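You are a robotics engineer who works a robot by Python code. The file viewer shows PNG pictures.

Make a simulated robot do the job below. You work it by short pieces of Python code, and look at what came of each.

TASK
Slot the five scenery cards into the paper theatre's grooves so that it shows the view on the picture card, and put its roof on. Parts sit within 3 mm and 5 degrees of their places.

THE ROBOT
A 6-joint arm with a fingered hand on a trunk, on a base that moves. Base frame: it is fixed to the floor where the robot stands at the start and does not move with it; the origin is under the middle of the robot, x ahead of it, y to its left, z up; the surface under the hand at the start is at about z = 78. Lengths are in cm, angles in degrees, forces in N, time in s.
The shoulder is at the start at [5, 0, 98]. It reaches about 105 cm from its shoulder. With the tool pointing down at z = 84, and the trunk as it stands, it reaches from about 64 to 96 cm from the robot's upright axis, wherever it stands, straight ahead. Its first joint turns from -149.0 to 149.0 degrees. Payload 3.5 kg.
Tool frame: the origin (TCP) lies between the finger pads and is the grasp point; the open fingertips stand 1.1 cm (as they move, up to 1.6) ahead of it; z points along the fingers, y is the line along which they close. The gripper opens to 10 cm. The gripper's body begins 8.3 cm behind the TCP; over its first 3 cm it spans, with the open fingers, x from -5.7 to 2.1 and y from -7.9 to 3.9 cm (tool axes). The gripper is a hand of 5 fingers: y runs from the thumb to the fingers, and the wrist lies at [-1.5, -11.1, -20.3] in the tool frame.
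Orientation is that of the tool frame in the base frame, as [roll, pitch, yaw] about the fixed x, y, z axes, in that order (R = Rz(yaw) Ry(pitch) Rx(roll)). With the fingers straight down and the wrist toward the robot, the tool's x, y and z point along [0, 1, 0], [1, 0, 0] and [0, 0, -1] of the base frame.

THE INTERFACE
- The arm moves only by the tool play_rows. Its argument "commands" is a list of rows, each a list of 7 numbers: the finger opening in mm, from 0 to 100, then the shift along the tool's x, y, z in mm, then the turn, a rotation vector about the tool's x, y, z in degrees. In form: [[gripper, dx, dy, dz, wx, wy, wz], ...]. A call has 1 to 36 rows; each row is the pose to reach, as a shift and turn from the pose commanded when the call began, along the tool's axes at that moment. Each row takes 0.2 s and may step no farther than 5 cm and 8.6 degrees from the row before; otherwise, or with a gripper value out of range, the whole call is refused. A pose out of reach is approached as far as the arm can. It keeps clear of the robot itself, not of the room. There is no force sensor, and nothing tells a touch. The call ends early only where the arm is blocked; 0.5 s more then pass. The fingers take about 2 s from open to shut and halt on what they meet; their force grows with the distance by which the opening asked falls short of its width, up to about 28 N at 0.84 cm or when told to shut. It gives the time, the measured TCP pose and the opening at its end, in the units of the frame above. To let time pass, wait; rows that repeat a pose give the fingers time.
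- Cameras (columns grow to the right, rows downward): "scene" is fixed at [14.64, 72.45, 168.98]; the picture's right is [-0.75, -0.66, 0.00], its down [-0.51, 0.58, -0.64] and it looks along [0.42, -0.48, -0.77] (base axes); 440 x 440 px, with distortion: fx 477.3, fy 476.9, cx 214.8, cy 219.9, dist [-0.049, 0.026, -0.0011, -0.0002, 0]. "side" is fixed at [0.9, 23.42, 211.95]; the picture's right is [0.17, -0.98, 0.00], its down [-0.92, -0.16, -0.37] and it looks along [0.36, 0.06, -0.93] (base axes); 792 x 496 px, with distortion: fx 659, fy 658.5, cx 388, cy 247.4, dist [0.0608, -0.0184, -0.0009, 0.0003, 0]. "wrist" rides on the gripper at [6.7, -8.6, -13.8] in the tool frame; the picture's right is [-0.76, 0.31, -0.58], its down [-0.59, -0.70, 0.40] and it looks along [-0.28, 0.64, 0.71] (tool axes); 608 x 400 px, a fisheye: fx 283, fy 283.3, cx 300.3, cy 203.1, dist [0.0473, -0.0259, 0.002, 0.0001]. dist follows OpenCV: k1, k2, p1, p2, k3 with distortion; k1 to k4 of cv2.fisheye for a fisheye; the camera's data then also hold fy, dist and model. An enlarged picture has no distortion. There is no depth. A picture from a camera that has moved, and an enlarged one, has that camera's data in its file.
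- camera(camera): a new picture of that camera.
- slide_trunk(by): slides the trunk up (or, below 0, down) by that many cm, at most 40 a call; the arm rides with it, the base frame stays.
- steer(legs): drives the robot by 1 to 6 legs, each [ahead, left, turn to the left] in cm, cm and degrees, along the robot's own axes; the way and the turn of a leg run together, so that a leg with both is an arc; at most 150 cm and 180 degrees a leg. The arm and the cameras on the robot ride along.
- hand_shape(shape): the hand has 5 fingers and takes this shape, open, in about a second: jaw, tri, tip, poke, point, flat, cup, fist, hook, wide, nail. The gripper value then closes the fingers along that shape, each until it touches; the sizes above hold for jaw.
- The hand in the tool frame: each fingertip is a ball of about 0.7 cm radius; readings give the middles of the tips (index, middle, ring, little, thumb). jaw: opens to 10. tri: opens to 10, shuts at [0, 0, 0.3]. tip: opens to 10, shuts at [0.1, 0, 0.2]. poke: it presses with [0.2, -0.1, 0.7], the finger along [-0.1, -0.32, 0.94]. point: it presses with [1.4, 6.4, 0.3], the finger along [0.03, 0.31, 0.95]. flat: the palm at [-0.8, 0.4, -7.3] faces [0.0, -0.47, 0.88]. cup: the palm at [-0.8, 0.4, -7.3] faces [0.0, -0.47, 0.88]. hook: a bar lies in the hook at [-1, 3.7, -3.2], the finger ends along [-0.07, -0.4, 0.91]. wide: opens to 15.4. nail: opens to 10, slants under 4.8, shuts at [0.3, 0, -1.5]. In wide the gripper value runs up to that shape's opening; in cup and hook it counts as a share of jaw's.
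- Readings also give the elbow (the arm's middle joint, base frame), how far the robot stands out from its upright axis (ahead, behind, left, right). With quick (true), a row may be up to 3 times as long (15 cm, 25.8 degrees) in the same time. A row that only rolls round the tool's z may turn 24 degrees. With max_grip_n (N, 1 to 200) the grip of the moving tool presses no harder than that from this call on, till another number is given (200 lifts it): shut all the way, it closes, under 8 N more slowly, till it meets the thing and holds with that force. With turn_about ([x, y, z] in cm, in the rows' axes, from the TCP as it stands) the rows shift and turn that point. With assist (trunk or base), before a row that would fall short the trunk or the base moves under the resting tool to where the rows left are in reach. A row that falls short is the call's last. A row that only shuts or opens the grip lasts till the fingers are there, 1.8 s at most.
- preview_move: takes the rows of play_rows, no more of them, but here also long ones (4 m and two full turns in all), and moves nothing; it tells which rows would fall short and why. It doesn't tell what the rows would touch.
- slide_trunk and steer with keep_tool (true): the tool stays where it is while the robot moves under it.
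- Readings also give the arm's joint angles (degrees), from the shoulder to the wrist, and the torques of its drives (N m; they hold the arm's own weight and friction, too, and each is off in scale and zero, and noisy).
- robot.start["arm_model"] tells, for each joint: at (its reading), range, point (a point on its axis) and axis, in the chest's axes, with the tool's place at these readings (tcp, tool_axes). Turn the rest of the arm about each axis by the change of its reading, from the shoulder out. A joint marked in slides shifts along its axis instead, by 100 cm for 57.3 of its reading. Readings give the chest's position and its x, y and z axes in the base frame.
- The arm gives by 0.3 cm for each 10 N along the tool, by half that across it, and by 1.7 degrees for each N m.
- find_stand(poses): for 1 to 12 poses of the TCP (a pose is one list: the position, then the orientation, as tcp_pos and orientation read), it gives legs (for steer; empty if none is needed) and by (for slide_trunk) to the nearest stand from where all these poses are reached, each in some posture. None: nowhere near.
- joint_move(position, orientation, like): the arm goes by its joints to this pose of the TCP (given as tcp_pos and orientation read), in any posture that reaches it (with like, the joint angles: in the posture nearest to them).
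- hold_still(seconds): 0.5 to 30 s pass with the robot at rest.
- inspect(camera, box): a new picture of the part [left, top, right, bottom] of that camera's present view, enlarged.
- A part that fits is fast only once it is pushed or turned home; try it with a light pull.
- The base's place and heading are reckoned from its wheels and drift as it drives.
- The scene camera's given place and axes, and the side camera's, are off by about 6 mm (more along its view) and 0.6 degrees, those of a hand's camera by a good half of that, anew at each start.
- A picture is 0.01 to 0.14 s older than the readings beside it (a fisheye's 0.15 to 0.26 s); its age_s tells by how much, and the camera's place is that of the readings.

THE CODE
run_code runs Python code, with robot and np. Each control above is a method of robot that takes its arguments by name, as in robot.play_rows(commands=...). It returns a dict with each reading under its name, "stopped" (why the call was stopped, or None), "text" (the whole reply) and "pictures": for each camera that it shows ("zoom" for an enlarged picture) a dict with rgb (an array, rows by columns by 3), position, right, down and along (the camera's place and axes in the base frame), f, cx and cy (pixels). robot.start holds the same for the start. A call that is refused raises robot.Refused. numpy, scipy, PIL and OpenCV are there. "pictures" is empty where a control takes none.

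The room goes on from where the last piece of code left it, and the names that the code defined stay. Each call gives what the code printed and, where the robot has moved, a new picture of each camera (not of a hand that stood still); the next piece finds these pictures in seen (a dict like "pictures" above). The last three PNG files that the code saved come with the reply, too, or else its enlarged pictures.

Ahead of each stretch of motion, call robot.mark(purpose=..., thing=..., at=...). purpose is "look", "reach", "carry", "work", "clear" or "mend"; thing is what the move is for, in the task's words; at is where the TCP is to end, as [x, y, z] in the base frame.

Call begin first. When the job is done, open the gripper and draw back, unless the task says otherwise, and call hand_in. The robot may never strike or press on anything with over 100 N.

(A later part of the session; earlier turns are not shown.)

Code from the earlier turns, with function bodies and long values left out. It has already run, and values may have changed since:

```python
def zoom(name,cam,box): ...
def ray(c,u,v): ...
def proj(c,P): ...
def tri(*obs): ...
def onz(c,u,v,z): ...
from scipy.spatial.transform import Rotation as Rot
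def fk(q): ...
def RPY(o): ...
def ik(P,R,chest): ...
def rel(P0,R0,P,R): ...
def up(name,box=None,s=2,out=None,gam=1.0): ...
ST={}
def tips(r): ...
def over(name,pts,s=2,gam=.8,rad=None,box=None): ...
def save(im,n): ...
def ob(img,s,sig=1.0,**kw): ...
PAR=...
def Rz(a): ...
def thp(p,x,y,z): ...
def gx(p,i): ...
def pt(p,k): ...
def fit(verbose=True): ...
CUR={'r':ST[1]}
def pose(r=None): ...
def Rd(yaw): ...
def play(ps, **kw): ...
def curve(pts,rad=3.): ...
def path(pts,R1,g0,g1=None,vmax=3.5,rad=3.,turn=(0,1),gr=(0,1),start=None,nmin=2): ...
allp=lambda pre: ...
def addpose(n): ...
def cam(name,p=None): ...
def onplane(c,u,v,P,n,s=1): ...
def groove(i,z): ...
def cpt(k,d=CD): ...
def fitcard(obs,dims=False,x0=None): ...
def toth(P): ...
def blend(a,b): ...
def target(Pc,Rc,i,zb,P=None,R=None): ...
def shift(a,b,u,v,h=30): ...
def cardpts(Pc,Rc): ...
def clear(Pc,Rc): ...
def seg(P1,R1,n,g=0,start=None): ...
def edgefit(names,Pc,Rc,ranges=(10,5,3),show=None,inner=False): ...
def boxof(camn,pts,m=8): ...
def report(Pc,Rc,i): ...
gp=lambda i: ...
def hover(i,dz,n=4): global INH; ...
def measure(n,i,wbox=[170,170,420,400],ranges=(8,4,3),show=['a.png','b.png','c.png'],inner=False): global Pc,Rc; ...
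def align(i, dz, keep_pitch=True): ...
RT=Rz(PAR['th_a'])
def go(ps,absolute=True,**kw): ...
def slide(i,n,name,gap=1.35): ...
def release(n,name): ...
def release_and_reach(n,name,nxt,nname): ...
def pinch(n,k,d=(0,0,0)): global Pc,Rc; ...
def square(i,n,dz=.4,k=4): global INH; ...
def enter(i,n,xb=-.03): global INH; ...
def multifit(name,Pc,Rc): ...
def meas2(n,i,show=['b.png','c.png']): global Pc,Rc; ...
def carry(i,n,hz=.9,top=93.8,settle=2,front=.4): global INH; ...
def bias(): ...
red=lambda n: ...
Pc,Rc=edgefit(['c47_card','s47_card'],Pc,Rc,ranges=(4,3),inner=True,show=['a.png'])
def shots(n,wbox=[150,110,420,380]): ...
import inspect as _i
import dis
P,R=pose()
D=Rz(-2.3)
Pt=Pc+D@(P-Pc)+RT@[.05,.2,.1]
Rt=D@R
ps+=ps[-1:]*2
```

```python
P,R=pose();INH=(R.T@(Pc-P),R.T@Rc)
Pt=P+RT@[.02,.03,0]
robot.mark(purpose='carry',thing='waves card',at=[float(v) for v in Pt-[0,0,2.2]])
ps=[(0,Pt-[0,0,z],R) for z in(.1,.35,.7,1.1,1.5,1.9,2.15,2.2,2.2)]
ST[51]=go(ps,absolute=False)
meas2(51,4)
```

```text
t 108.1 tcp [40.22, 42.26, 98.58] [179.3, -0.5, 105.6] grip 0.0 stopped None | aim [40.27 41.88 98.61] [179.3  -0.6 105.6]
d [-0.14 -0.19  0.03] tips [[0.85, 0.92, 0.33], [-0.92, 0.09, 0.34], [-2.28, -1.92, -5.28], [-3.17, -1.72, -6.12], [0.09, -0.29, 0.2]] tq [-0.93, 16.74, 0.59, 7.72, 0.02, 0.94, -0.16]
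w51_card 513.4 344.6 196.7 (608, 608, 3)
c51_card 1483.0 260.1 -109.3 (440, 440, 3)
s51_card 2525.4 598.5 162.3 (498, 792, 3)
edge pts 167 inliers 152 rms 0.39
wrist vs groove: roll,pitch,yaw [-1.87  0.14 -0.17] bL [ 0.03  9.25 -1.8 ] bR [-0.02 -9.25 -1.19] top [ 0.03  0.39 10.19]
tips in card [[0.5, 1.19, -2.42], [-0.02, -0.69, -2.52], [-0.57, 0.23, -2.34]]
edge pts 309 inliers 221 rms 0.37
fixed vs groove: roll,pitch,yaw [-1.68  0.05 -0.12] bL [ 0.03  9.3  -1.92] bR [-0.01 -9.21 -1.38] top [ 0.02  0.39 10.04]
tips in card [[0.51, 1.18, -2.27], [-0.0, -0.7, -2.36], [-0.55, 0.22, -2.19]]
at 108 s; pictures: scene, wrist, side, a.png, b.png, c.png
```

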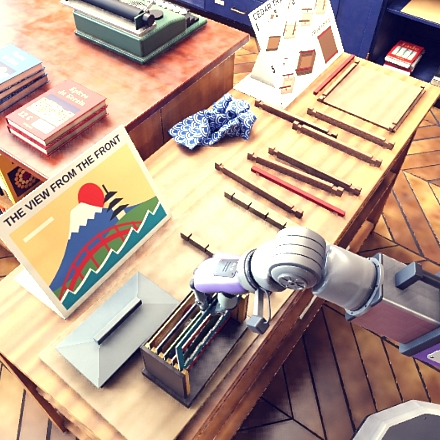

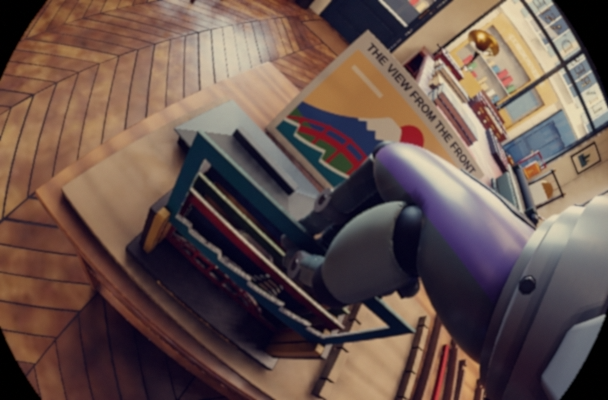

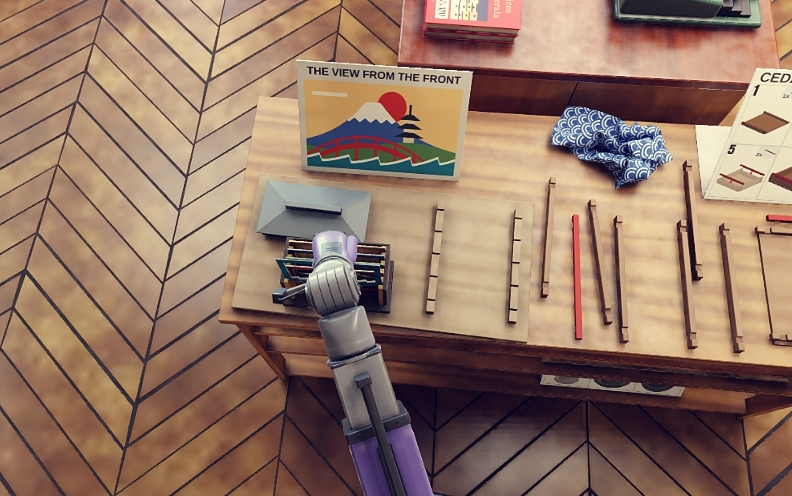

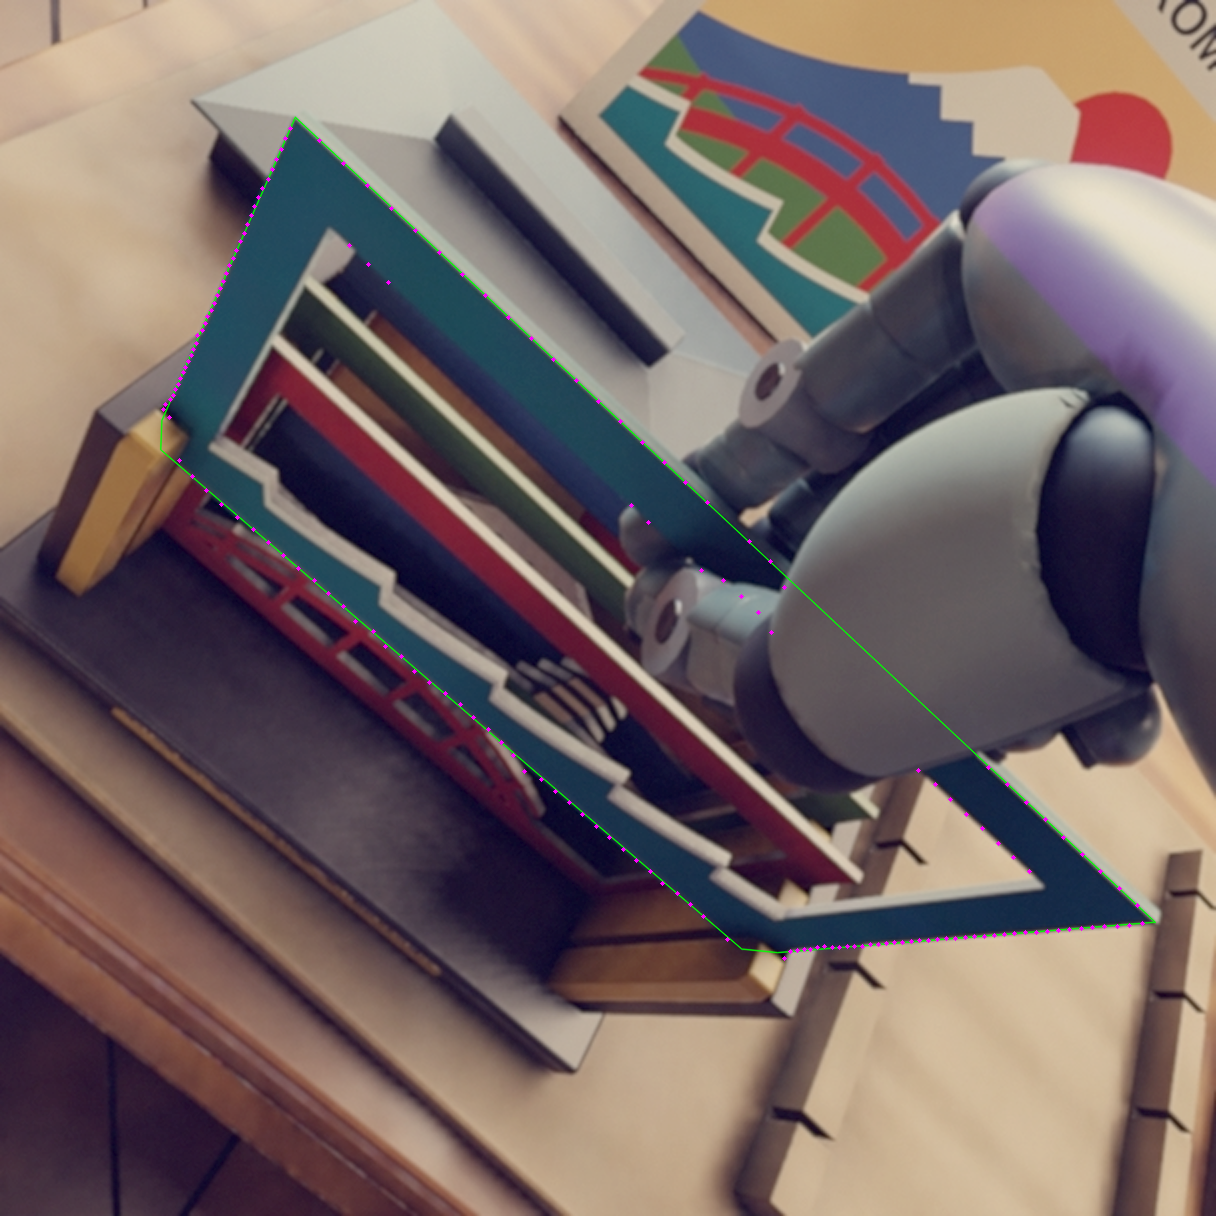

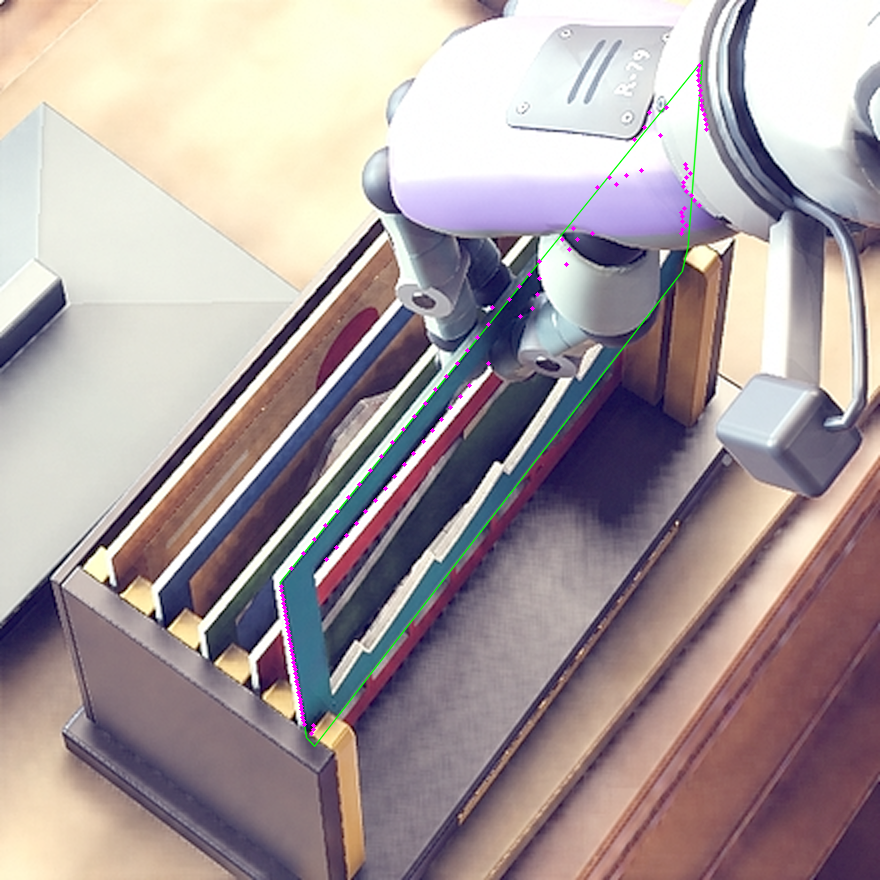

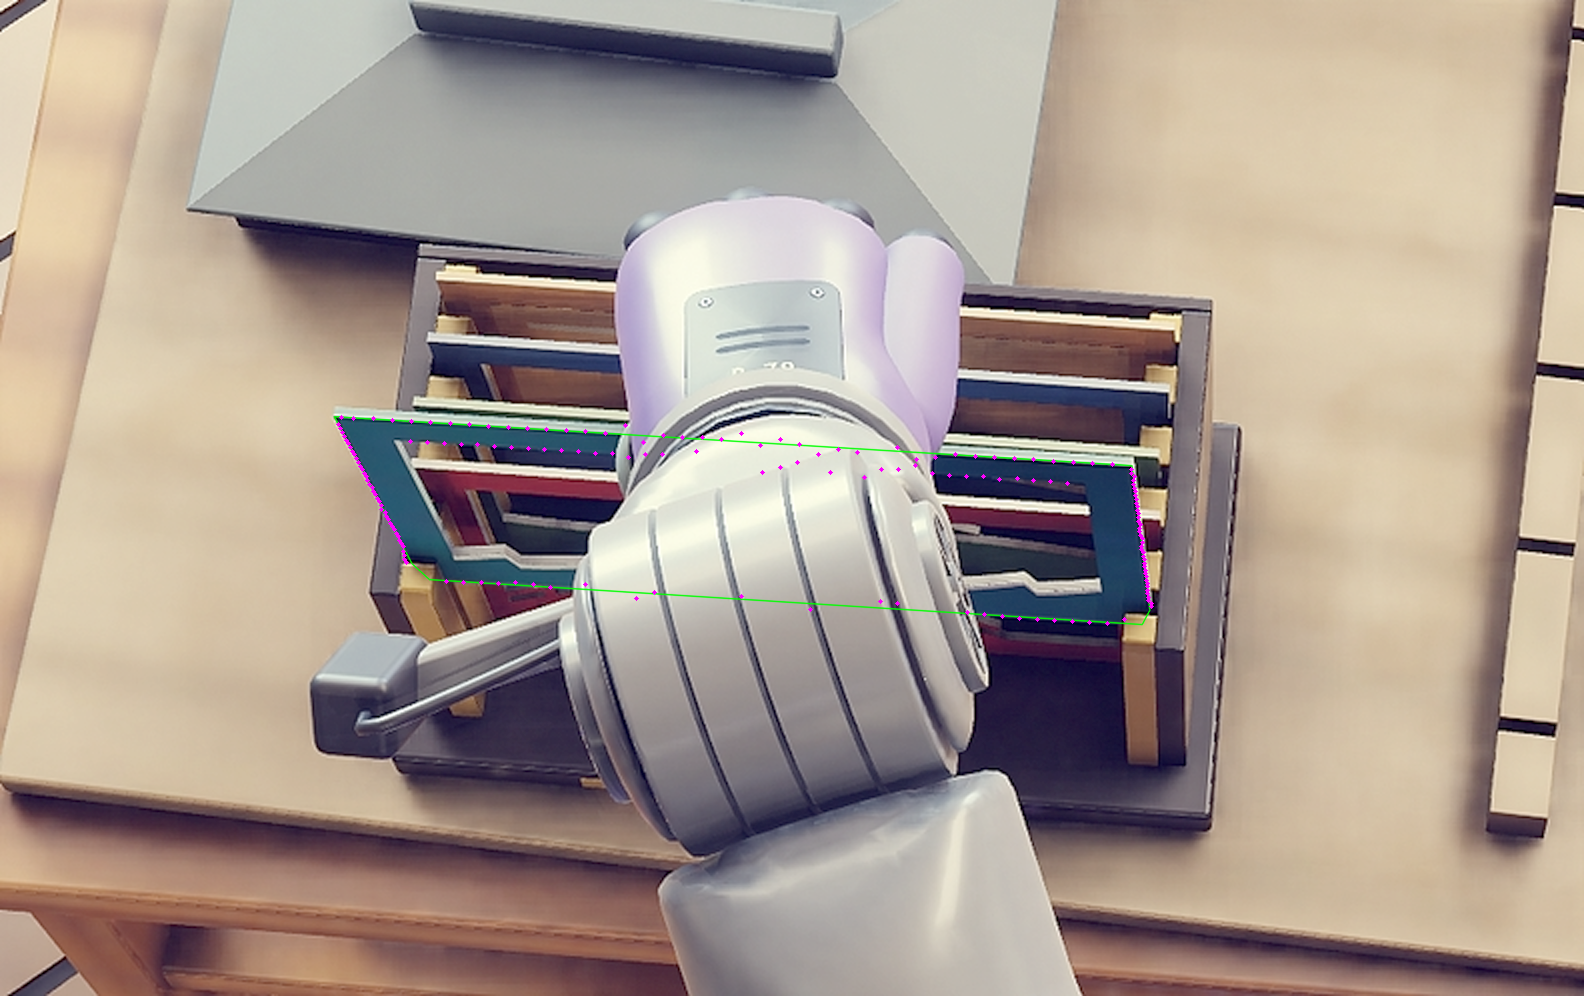

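```python
P,R=pose();INH=(R.T@(Pc-P),R.T@Rc)
P1,R1=target(Pc,Rc,4,PAR['th_z0']+3.0)
print(P1,Rot.from_matrix(R1).as_euler('xyz',degrees=True))
tp=P1+np.array(CUR['r']['fingertips'])@R1.T
print('tips end',tp[[0,1,4]])
robot.mark(purpose='carry',thing='waves card',at=[float(v) for v in P1])
ps=seg(P1,R1,7);ps+=ps[-1:]
ST[52]=go(ps,absolute=False)
meas2(52,4)
```

```text
[40.24 41.93 93.22] [178.97  -2.14 105.73]
tips end [[40.89 43.01 92.94]
 [40.58 41.08 92.85]
 [39.94 41.95 93.02]]
t 110.0 tcp [40.57, 41.66, 93.15] [178.8, -2.4, 105.7] grip 0.0 stopped None | aim [40.24 41.93 93.22] [178.97  -2.14 105.73]
d [-0.48  0.08  0.1 ] tips [[0.85, 0.92, 0.33], [-0.92, 0.09, 0.34], [-2.28, -1.92, -5.28], [-3.17, -1.72, -6.12], [0.09, -0.29, 0.2]] tq [-0.72, 16.5, 0.53, 6.07, 0.01, 0.91, -0.17]
w52_card 513.4 344.6 196.7 (608, 608, 3)
c52_card 1483.0 260.1 -109.3 (440, 440, 3)
s52_card 2525.4 598.5 162.3 (498, 792, 3)
edge pts 148 inliers 129 rms 0.32
wrist vs groove: roll,pitch,yaw [0.04 1.31 0.18] bL [ 0.05  8.71 -7.44] bR [ 0.11 -9.8  -7.45] top [ 0.35 -0.56  4.25]
tips in card [[0.51, 1.43, -1.9], [-0.0, -0.45, -2.01], [-0.55, 0.47, -1.85]]
edge pts 227 inliers 141 rms 0.41
fixed vs groove: roll,pitch,yaw [-0.71  0.27 -0.01] bL [ 0.3   8.77 -7.94] bR [ 0.3  -9.74 -7.71] top [ 0.36 -0.34  3.87]
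tips in card [[0.46, 1.24, -1.51], [-0.05, -0.64, -1.64], [-0.6, 0.28, -1.46]]
at 110 s; pictures: scene, wrist, side, a.png, b.png, c.png
```

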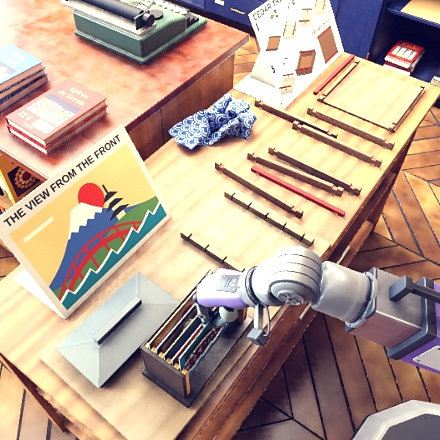

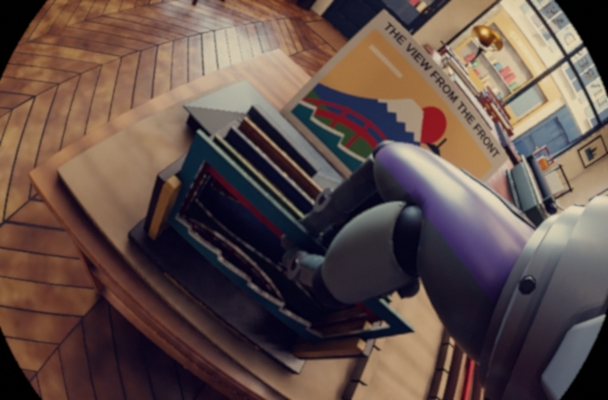

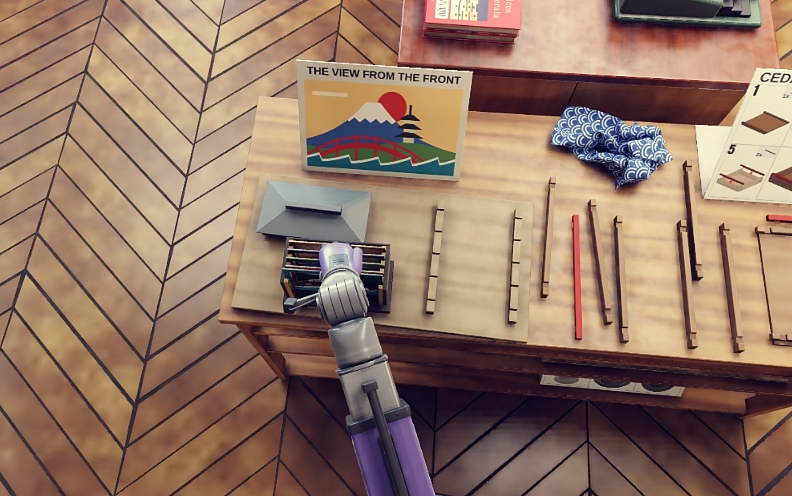

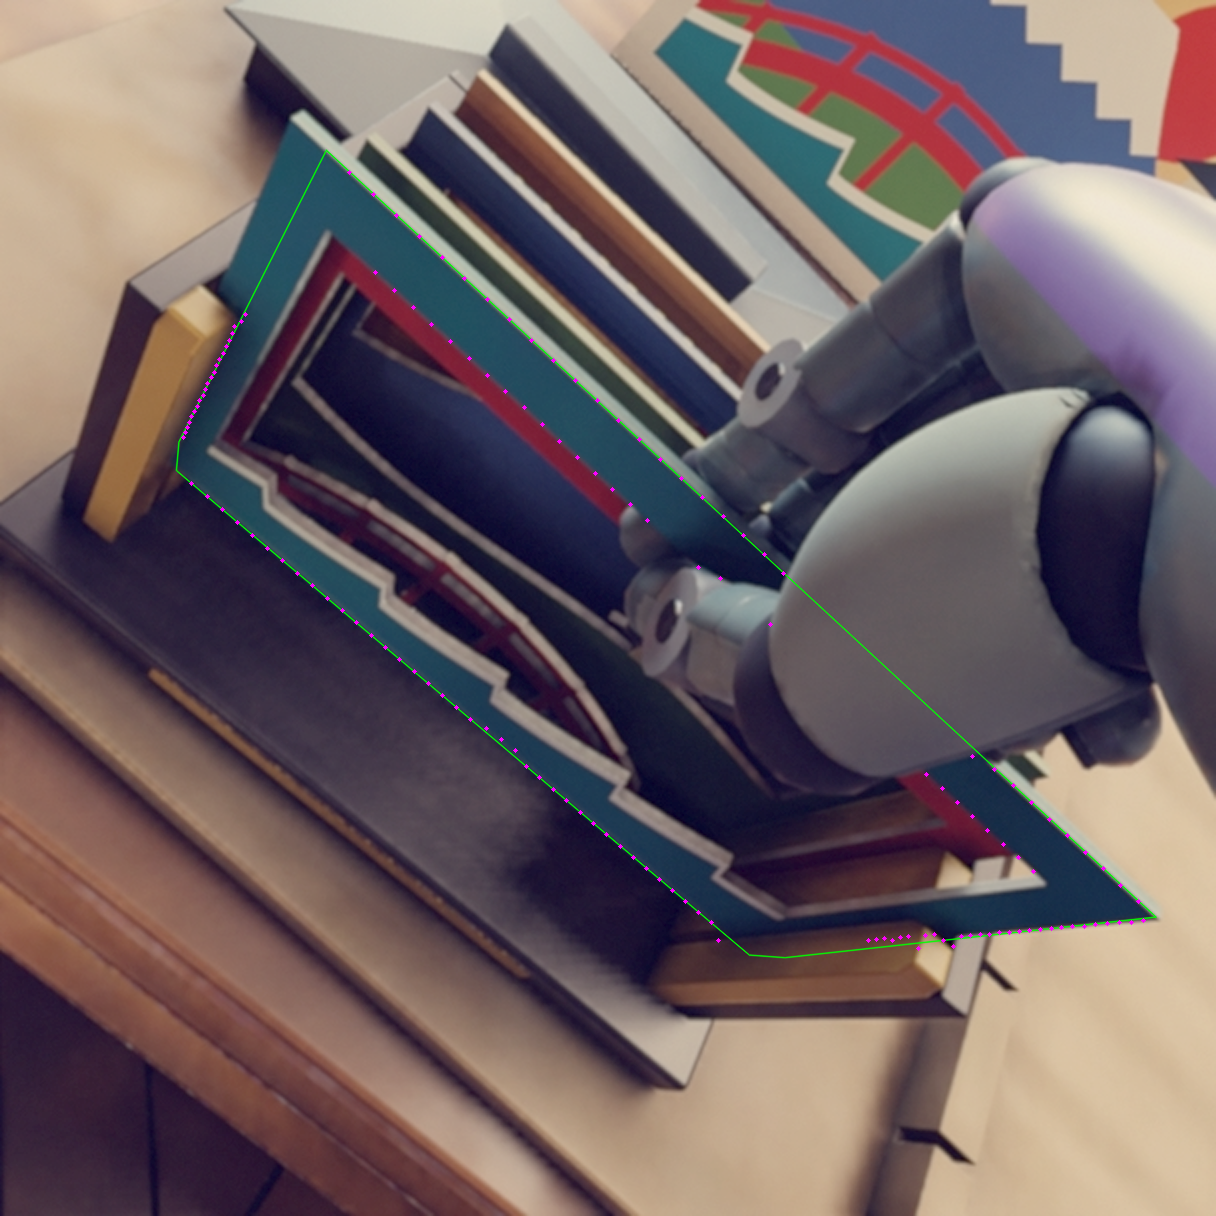

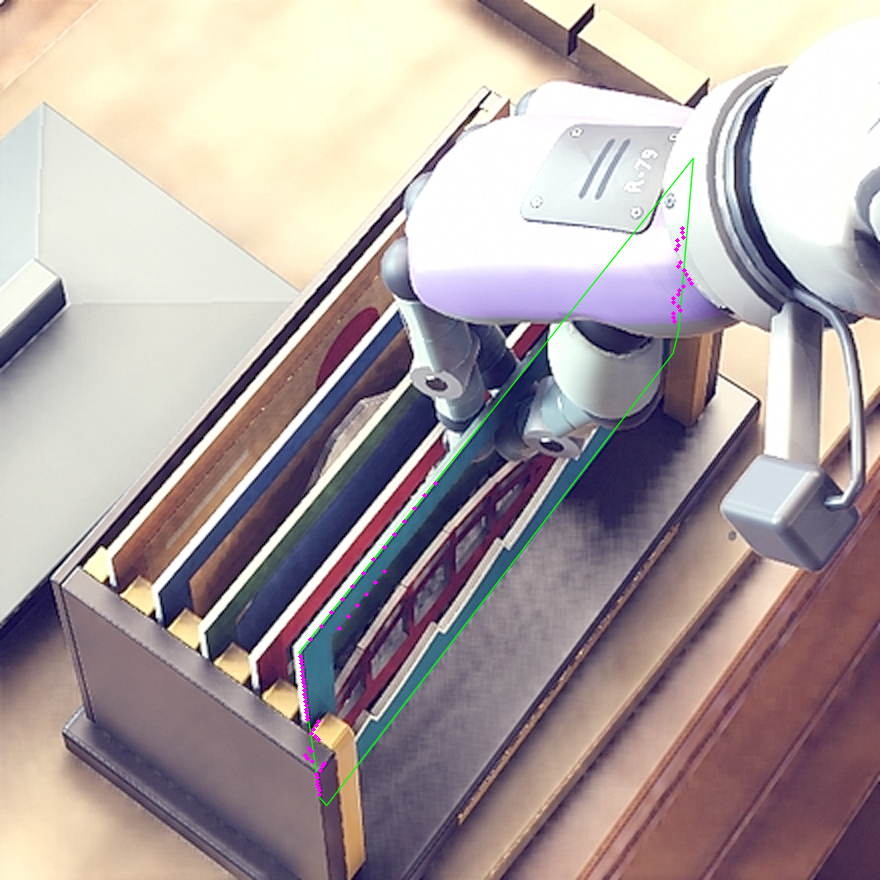

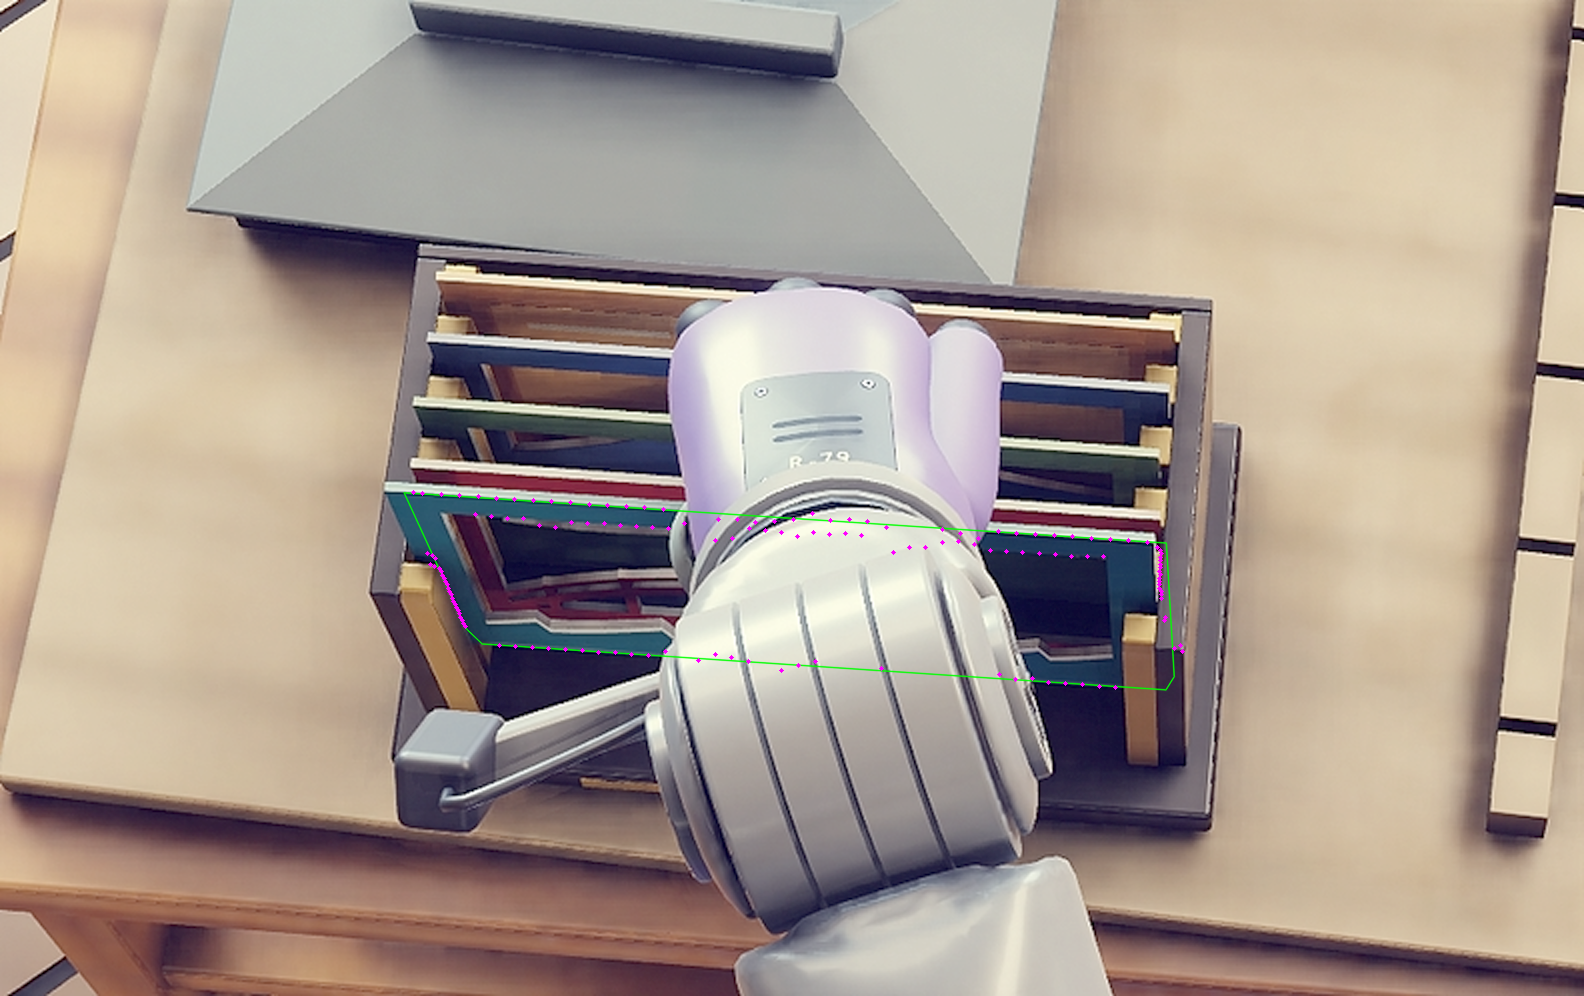

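```python
P,R=pose()
robot.mark(purpose='clear',thing='waves card',at=[float(v) for v in P+[0,0,.3]])
ST[53]=go([(6,P+[0,0,.1],R),(12,P+[-.05,0,.25],R),(13,P+[-.05,0,.3],R),(13,P+[-.05,0,.3],R)],absolute=False)
shots(53)
up('w53_card',s=1.5,out='a.png',gam=0.7); up('c53_card',s=2,out='b.png',gam=0.8); up('s53_card',s=2,out='c.png',gam=0.8)
```

```text
t 111.7 tcp [40.28, 41.79, 93.58] [178.7, -2.4, 105.7] grip 1.37 stopped None | aim [40.52 41.66 93.45] [178.8  -2.4 105.7]
d [-0.24 -0.05 -0.03] tips [[0.83, 1.39, 0.53], [-0.86, 1.29, 0.28], [-2.28, -1.73, -4.12], [-3.33, -1.57, -4.92], [-0.07, -1.38, 0.23]] tq [-1.4, 16.61, 0.18, 6.15, 0.06, 0.84, -0.19]
w53_card 513.4 344.6 196.7 (608, 608, 3)
c53_card 1483.0 260.1 -109.3 (440, 440, 3)
s53_card 2525.4 598.5 162.3 (498, 792, 3)
at 112 s; pictures: scene, wrist, side, a.png, b.png, c.png
```

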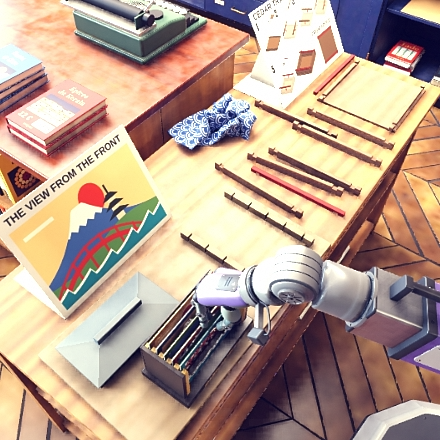

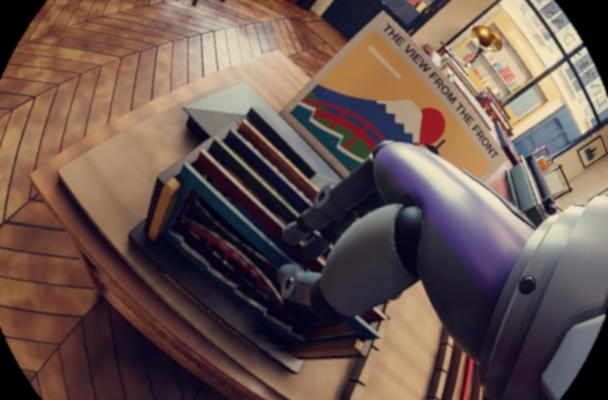

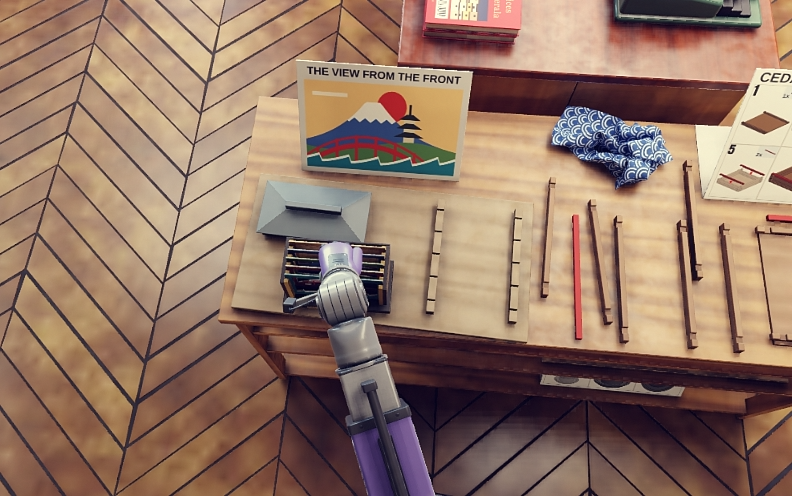

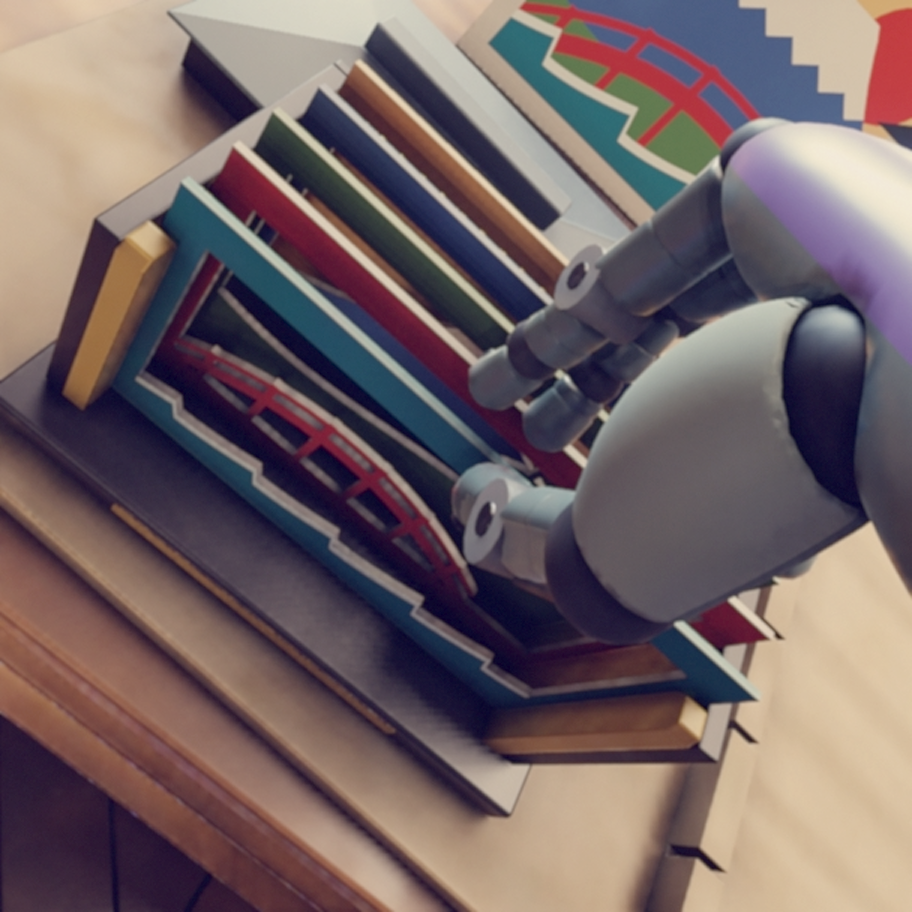

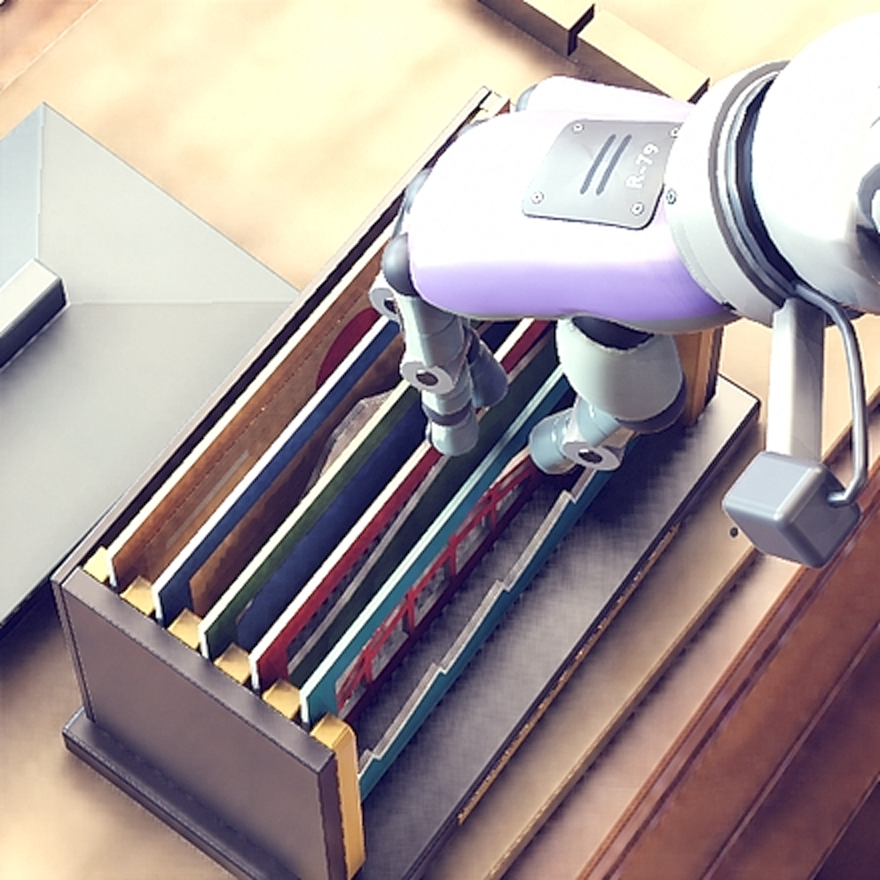

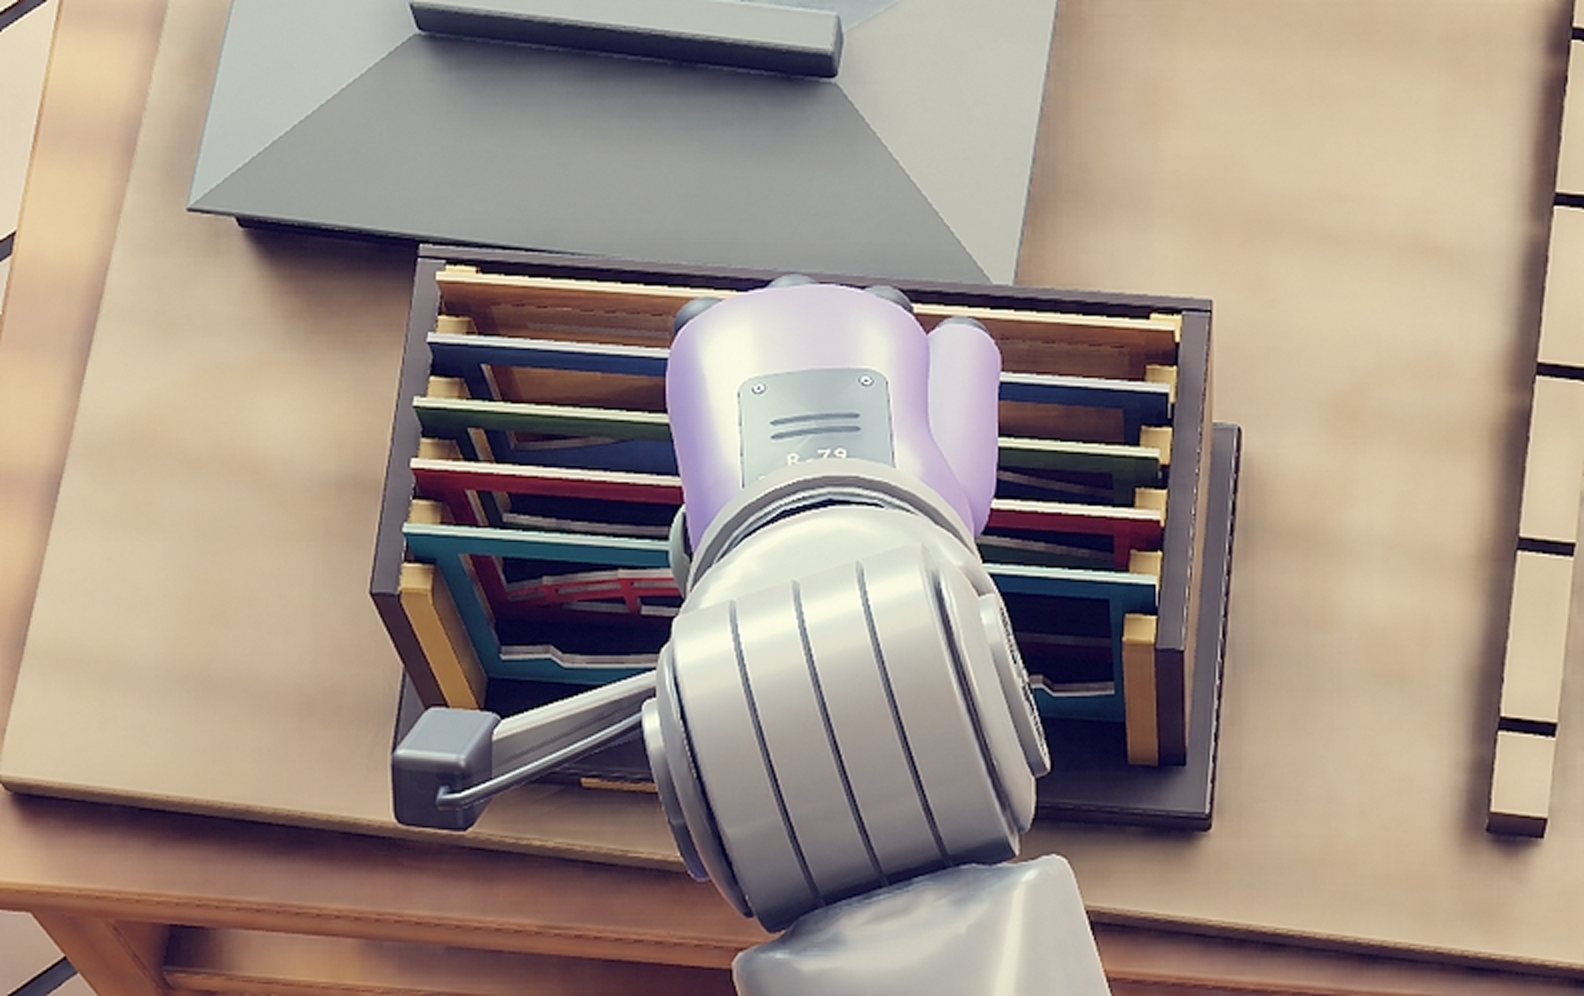

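```python
zoom('c53_rf','scene',[50,265,185,400]); zoom('s53_rf','side',[250,170,380,252]); zoom('w53_rf','wrist',[160,60,290,190])
up('c53_rf',s=3,out='a.png',gam=1.0); up('s53_rf',s=2,out='b.png',gam=0.7); up('w53_rf',s=2,out='c.png',gam=0.6)
print({k:round(v,3) for k,v in PAR.items() if k.startswith(('rf','th','rb','ro'))})
print(list(PAR.keys()))
```

```text
c53_rf 1529.2 534.8 -145.0 (440, 440, 3)
s53_rf 4002.2 838.3 469.9 (498, 792, 3)
w53_rf 1106.2 647.7 659.2 (608, 608, 3)
{'th_x': 43.906, 'th_y': 42.133, 'th_a': 5.853, 'th_z': 90.532, 'th_w': 10.391, 'th_wi': 9.68, 'th_f': -4.642, 'th_b': 5.001, 'th_z0': 80.519, 'th_bw': 11.155, 'th_bf': -6.012, 'th_bb': 5.336, 'th_pw': 8.874, 'th_p': 1.708, 'th_g': 0.322, 'th_g0': 0.0, 'th_pf': -4.69, 'rf_x': 57.918, 'rf_y': 50.318, 'rf_a': 2.852, 'rf_z': 82.089, 'rf_w': 11.675, 'rf_d': 6.3, 'rf_rw': 5.98, 'rf_rd': 0.594, 'rf_rz': 85.018}
['th_x', 'th_y', 'th_a', 'th_z', 'th_w', 'th_wi', 'th_f', 'th_b', 'th_z0', 'th_bw', 'th_bf', 'th_bb', 'th_pw', 'th_p', 'th_g', 'th_g0', 'th_pf', 'rf_x', 'rf_y', 'rf_a', 'rf_z', 'rf_w', 'rf_d', 'rf_rw', 'rf_rd', 'rf_rz', 'cw', 'cz', 'ca', 'red_x', 'red_y', 'red_a', 'blue_x', 'blue_y', 'blue_a', 'teal_x', 'teal_y', 'teal_a', 'sky_x', 'sky_y', 'sky_a', 'green_x', 'green_y', 'green_a', 'c0', 'c1', 'c2', 'c3', 'c4', 'c5', 's0', 's1', 's2', 's3', 's4', 's5', 'w0', 'w1', 'w2', 'w3', 'w4', 'w5', 'n1_0', 'n1_1', 'n1_2', 'n1_3', 'n1_4', 'n1_5', 'n2_0', 'n2_1', 'n2_2', 'n2_3', 'n2_4', 'n2_5', 'n5_0', 'n5_1', 'n5_2', 'n5_3', 'n5_4', 'n5_5', 'n6_0', 'n6_1', 'n6_2', 'n6_3', 'n6_4', 'n6_5', 'n7_0', 'n7_1', 'n7_2', 'n7_3', 'n7_4', 'n7_5', 'n8_0', 'n8_1', 'n8_2', 'n8_3', 'n8_4', 'n8_5']
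at 112 s; pictures: a.png, b.png, c.png
```

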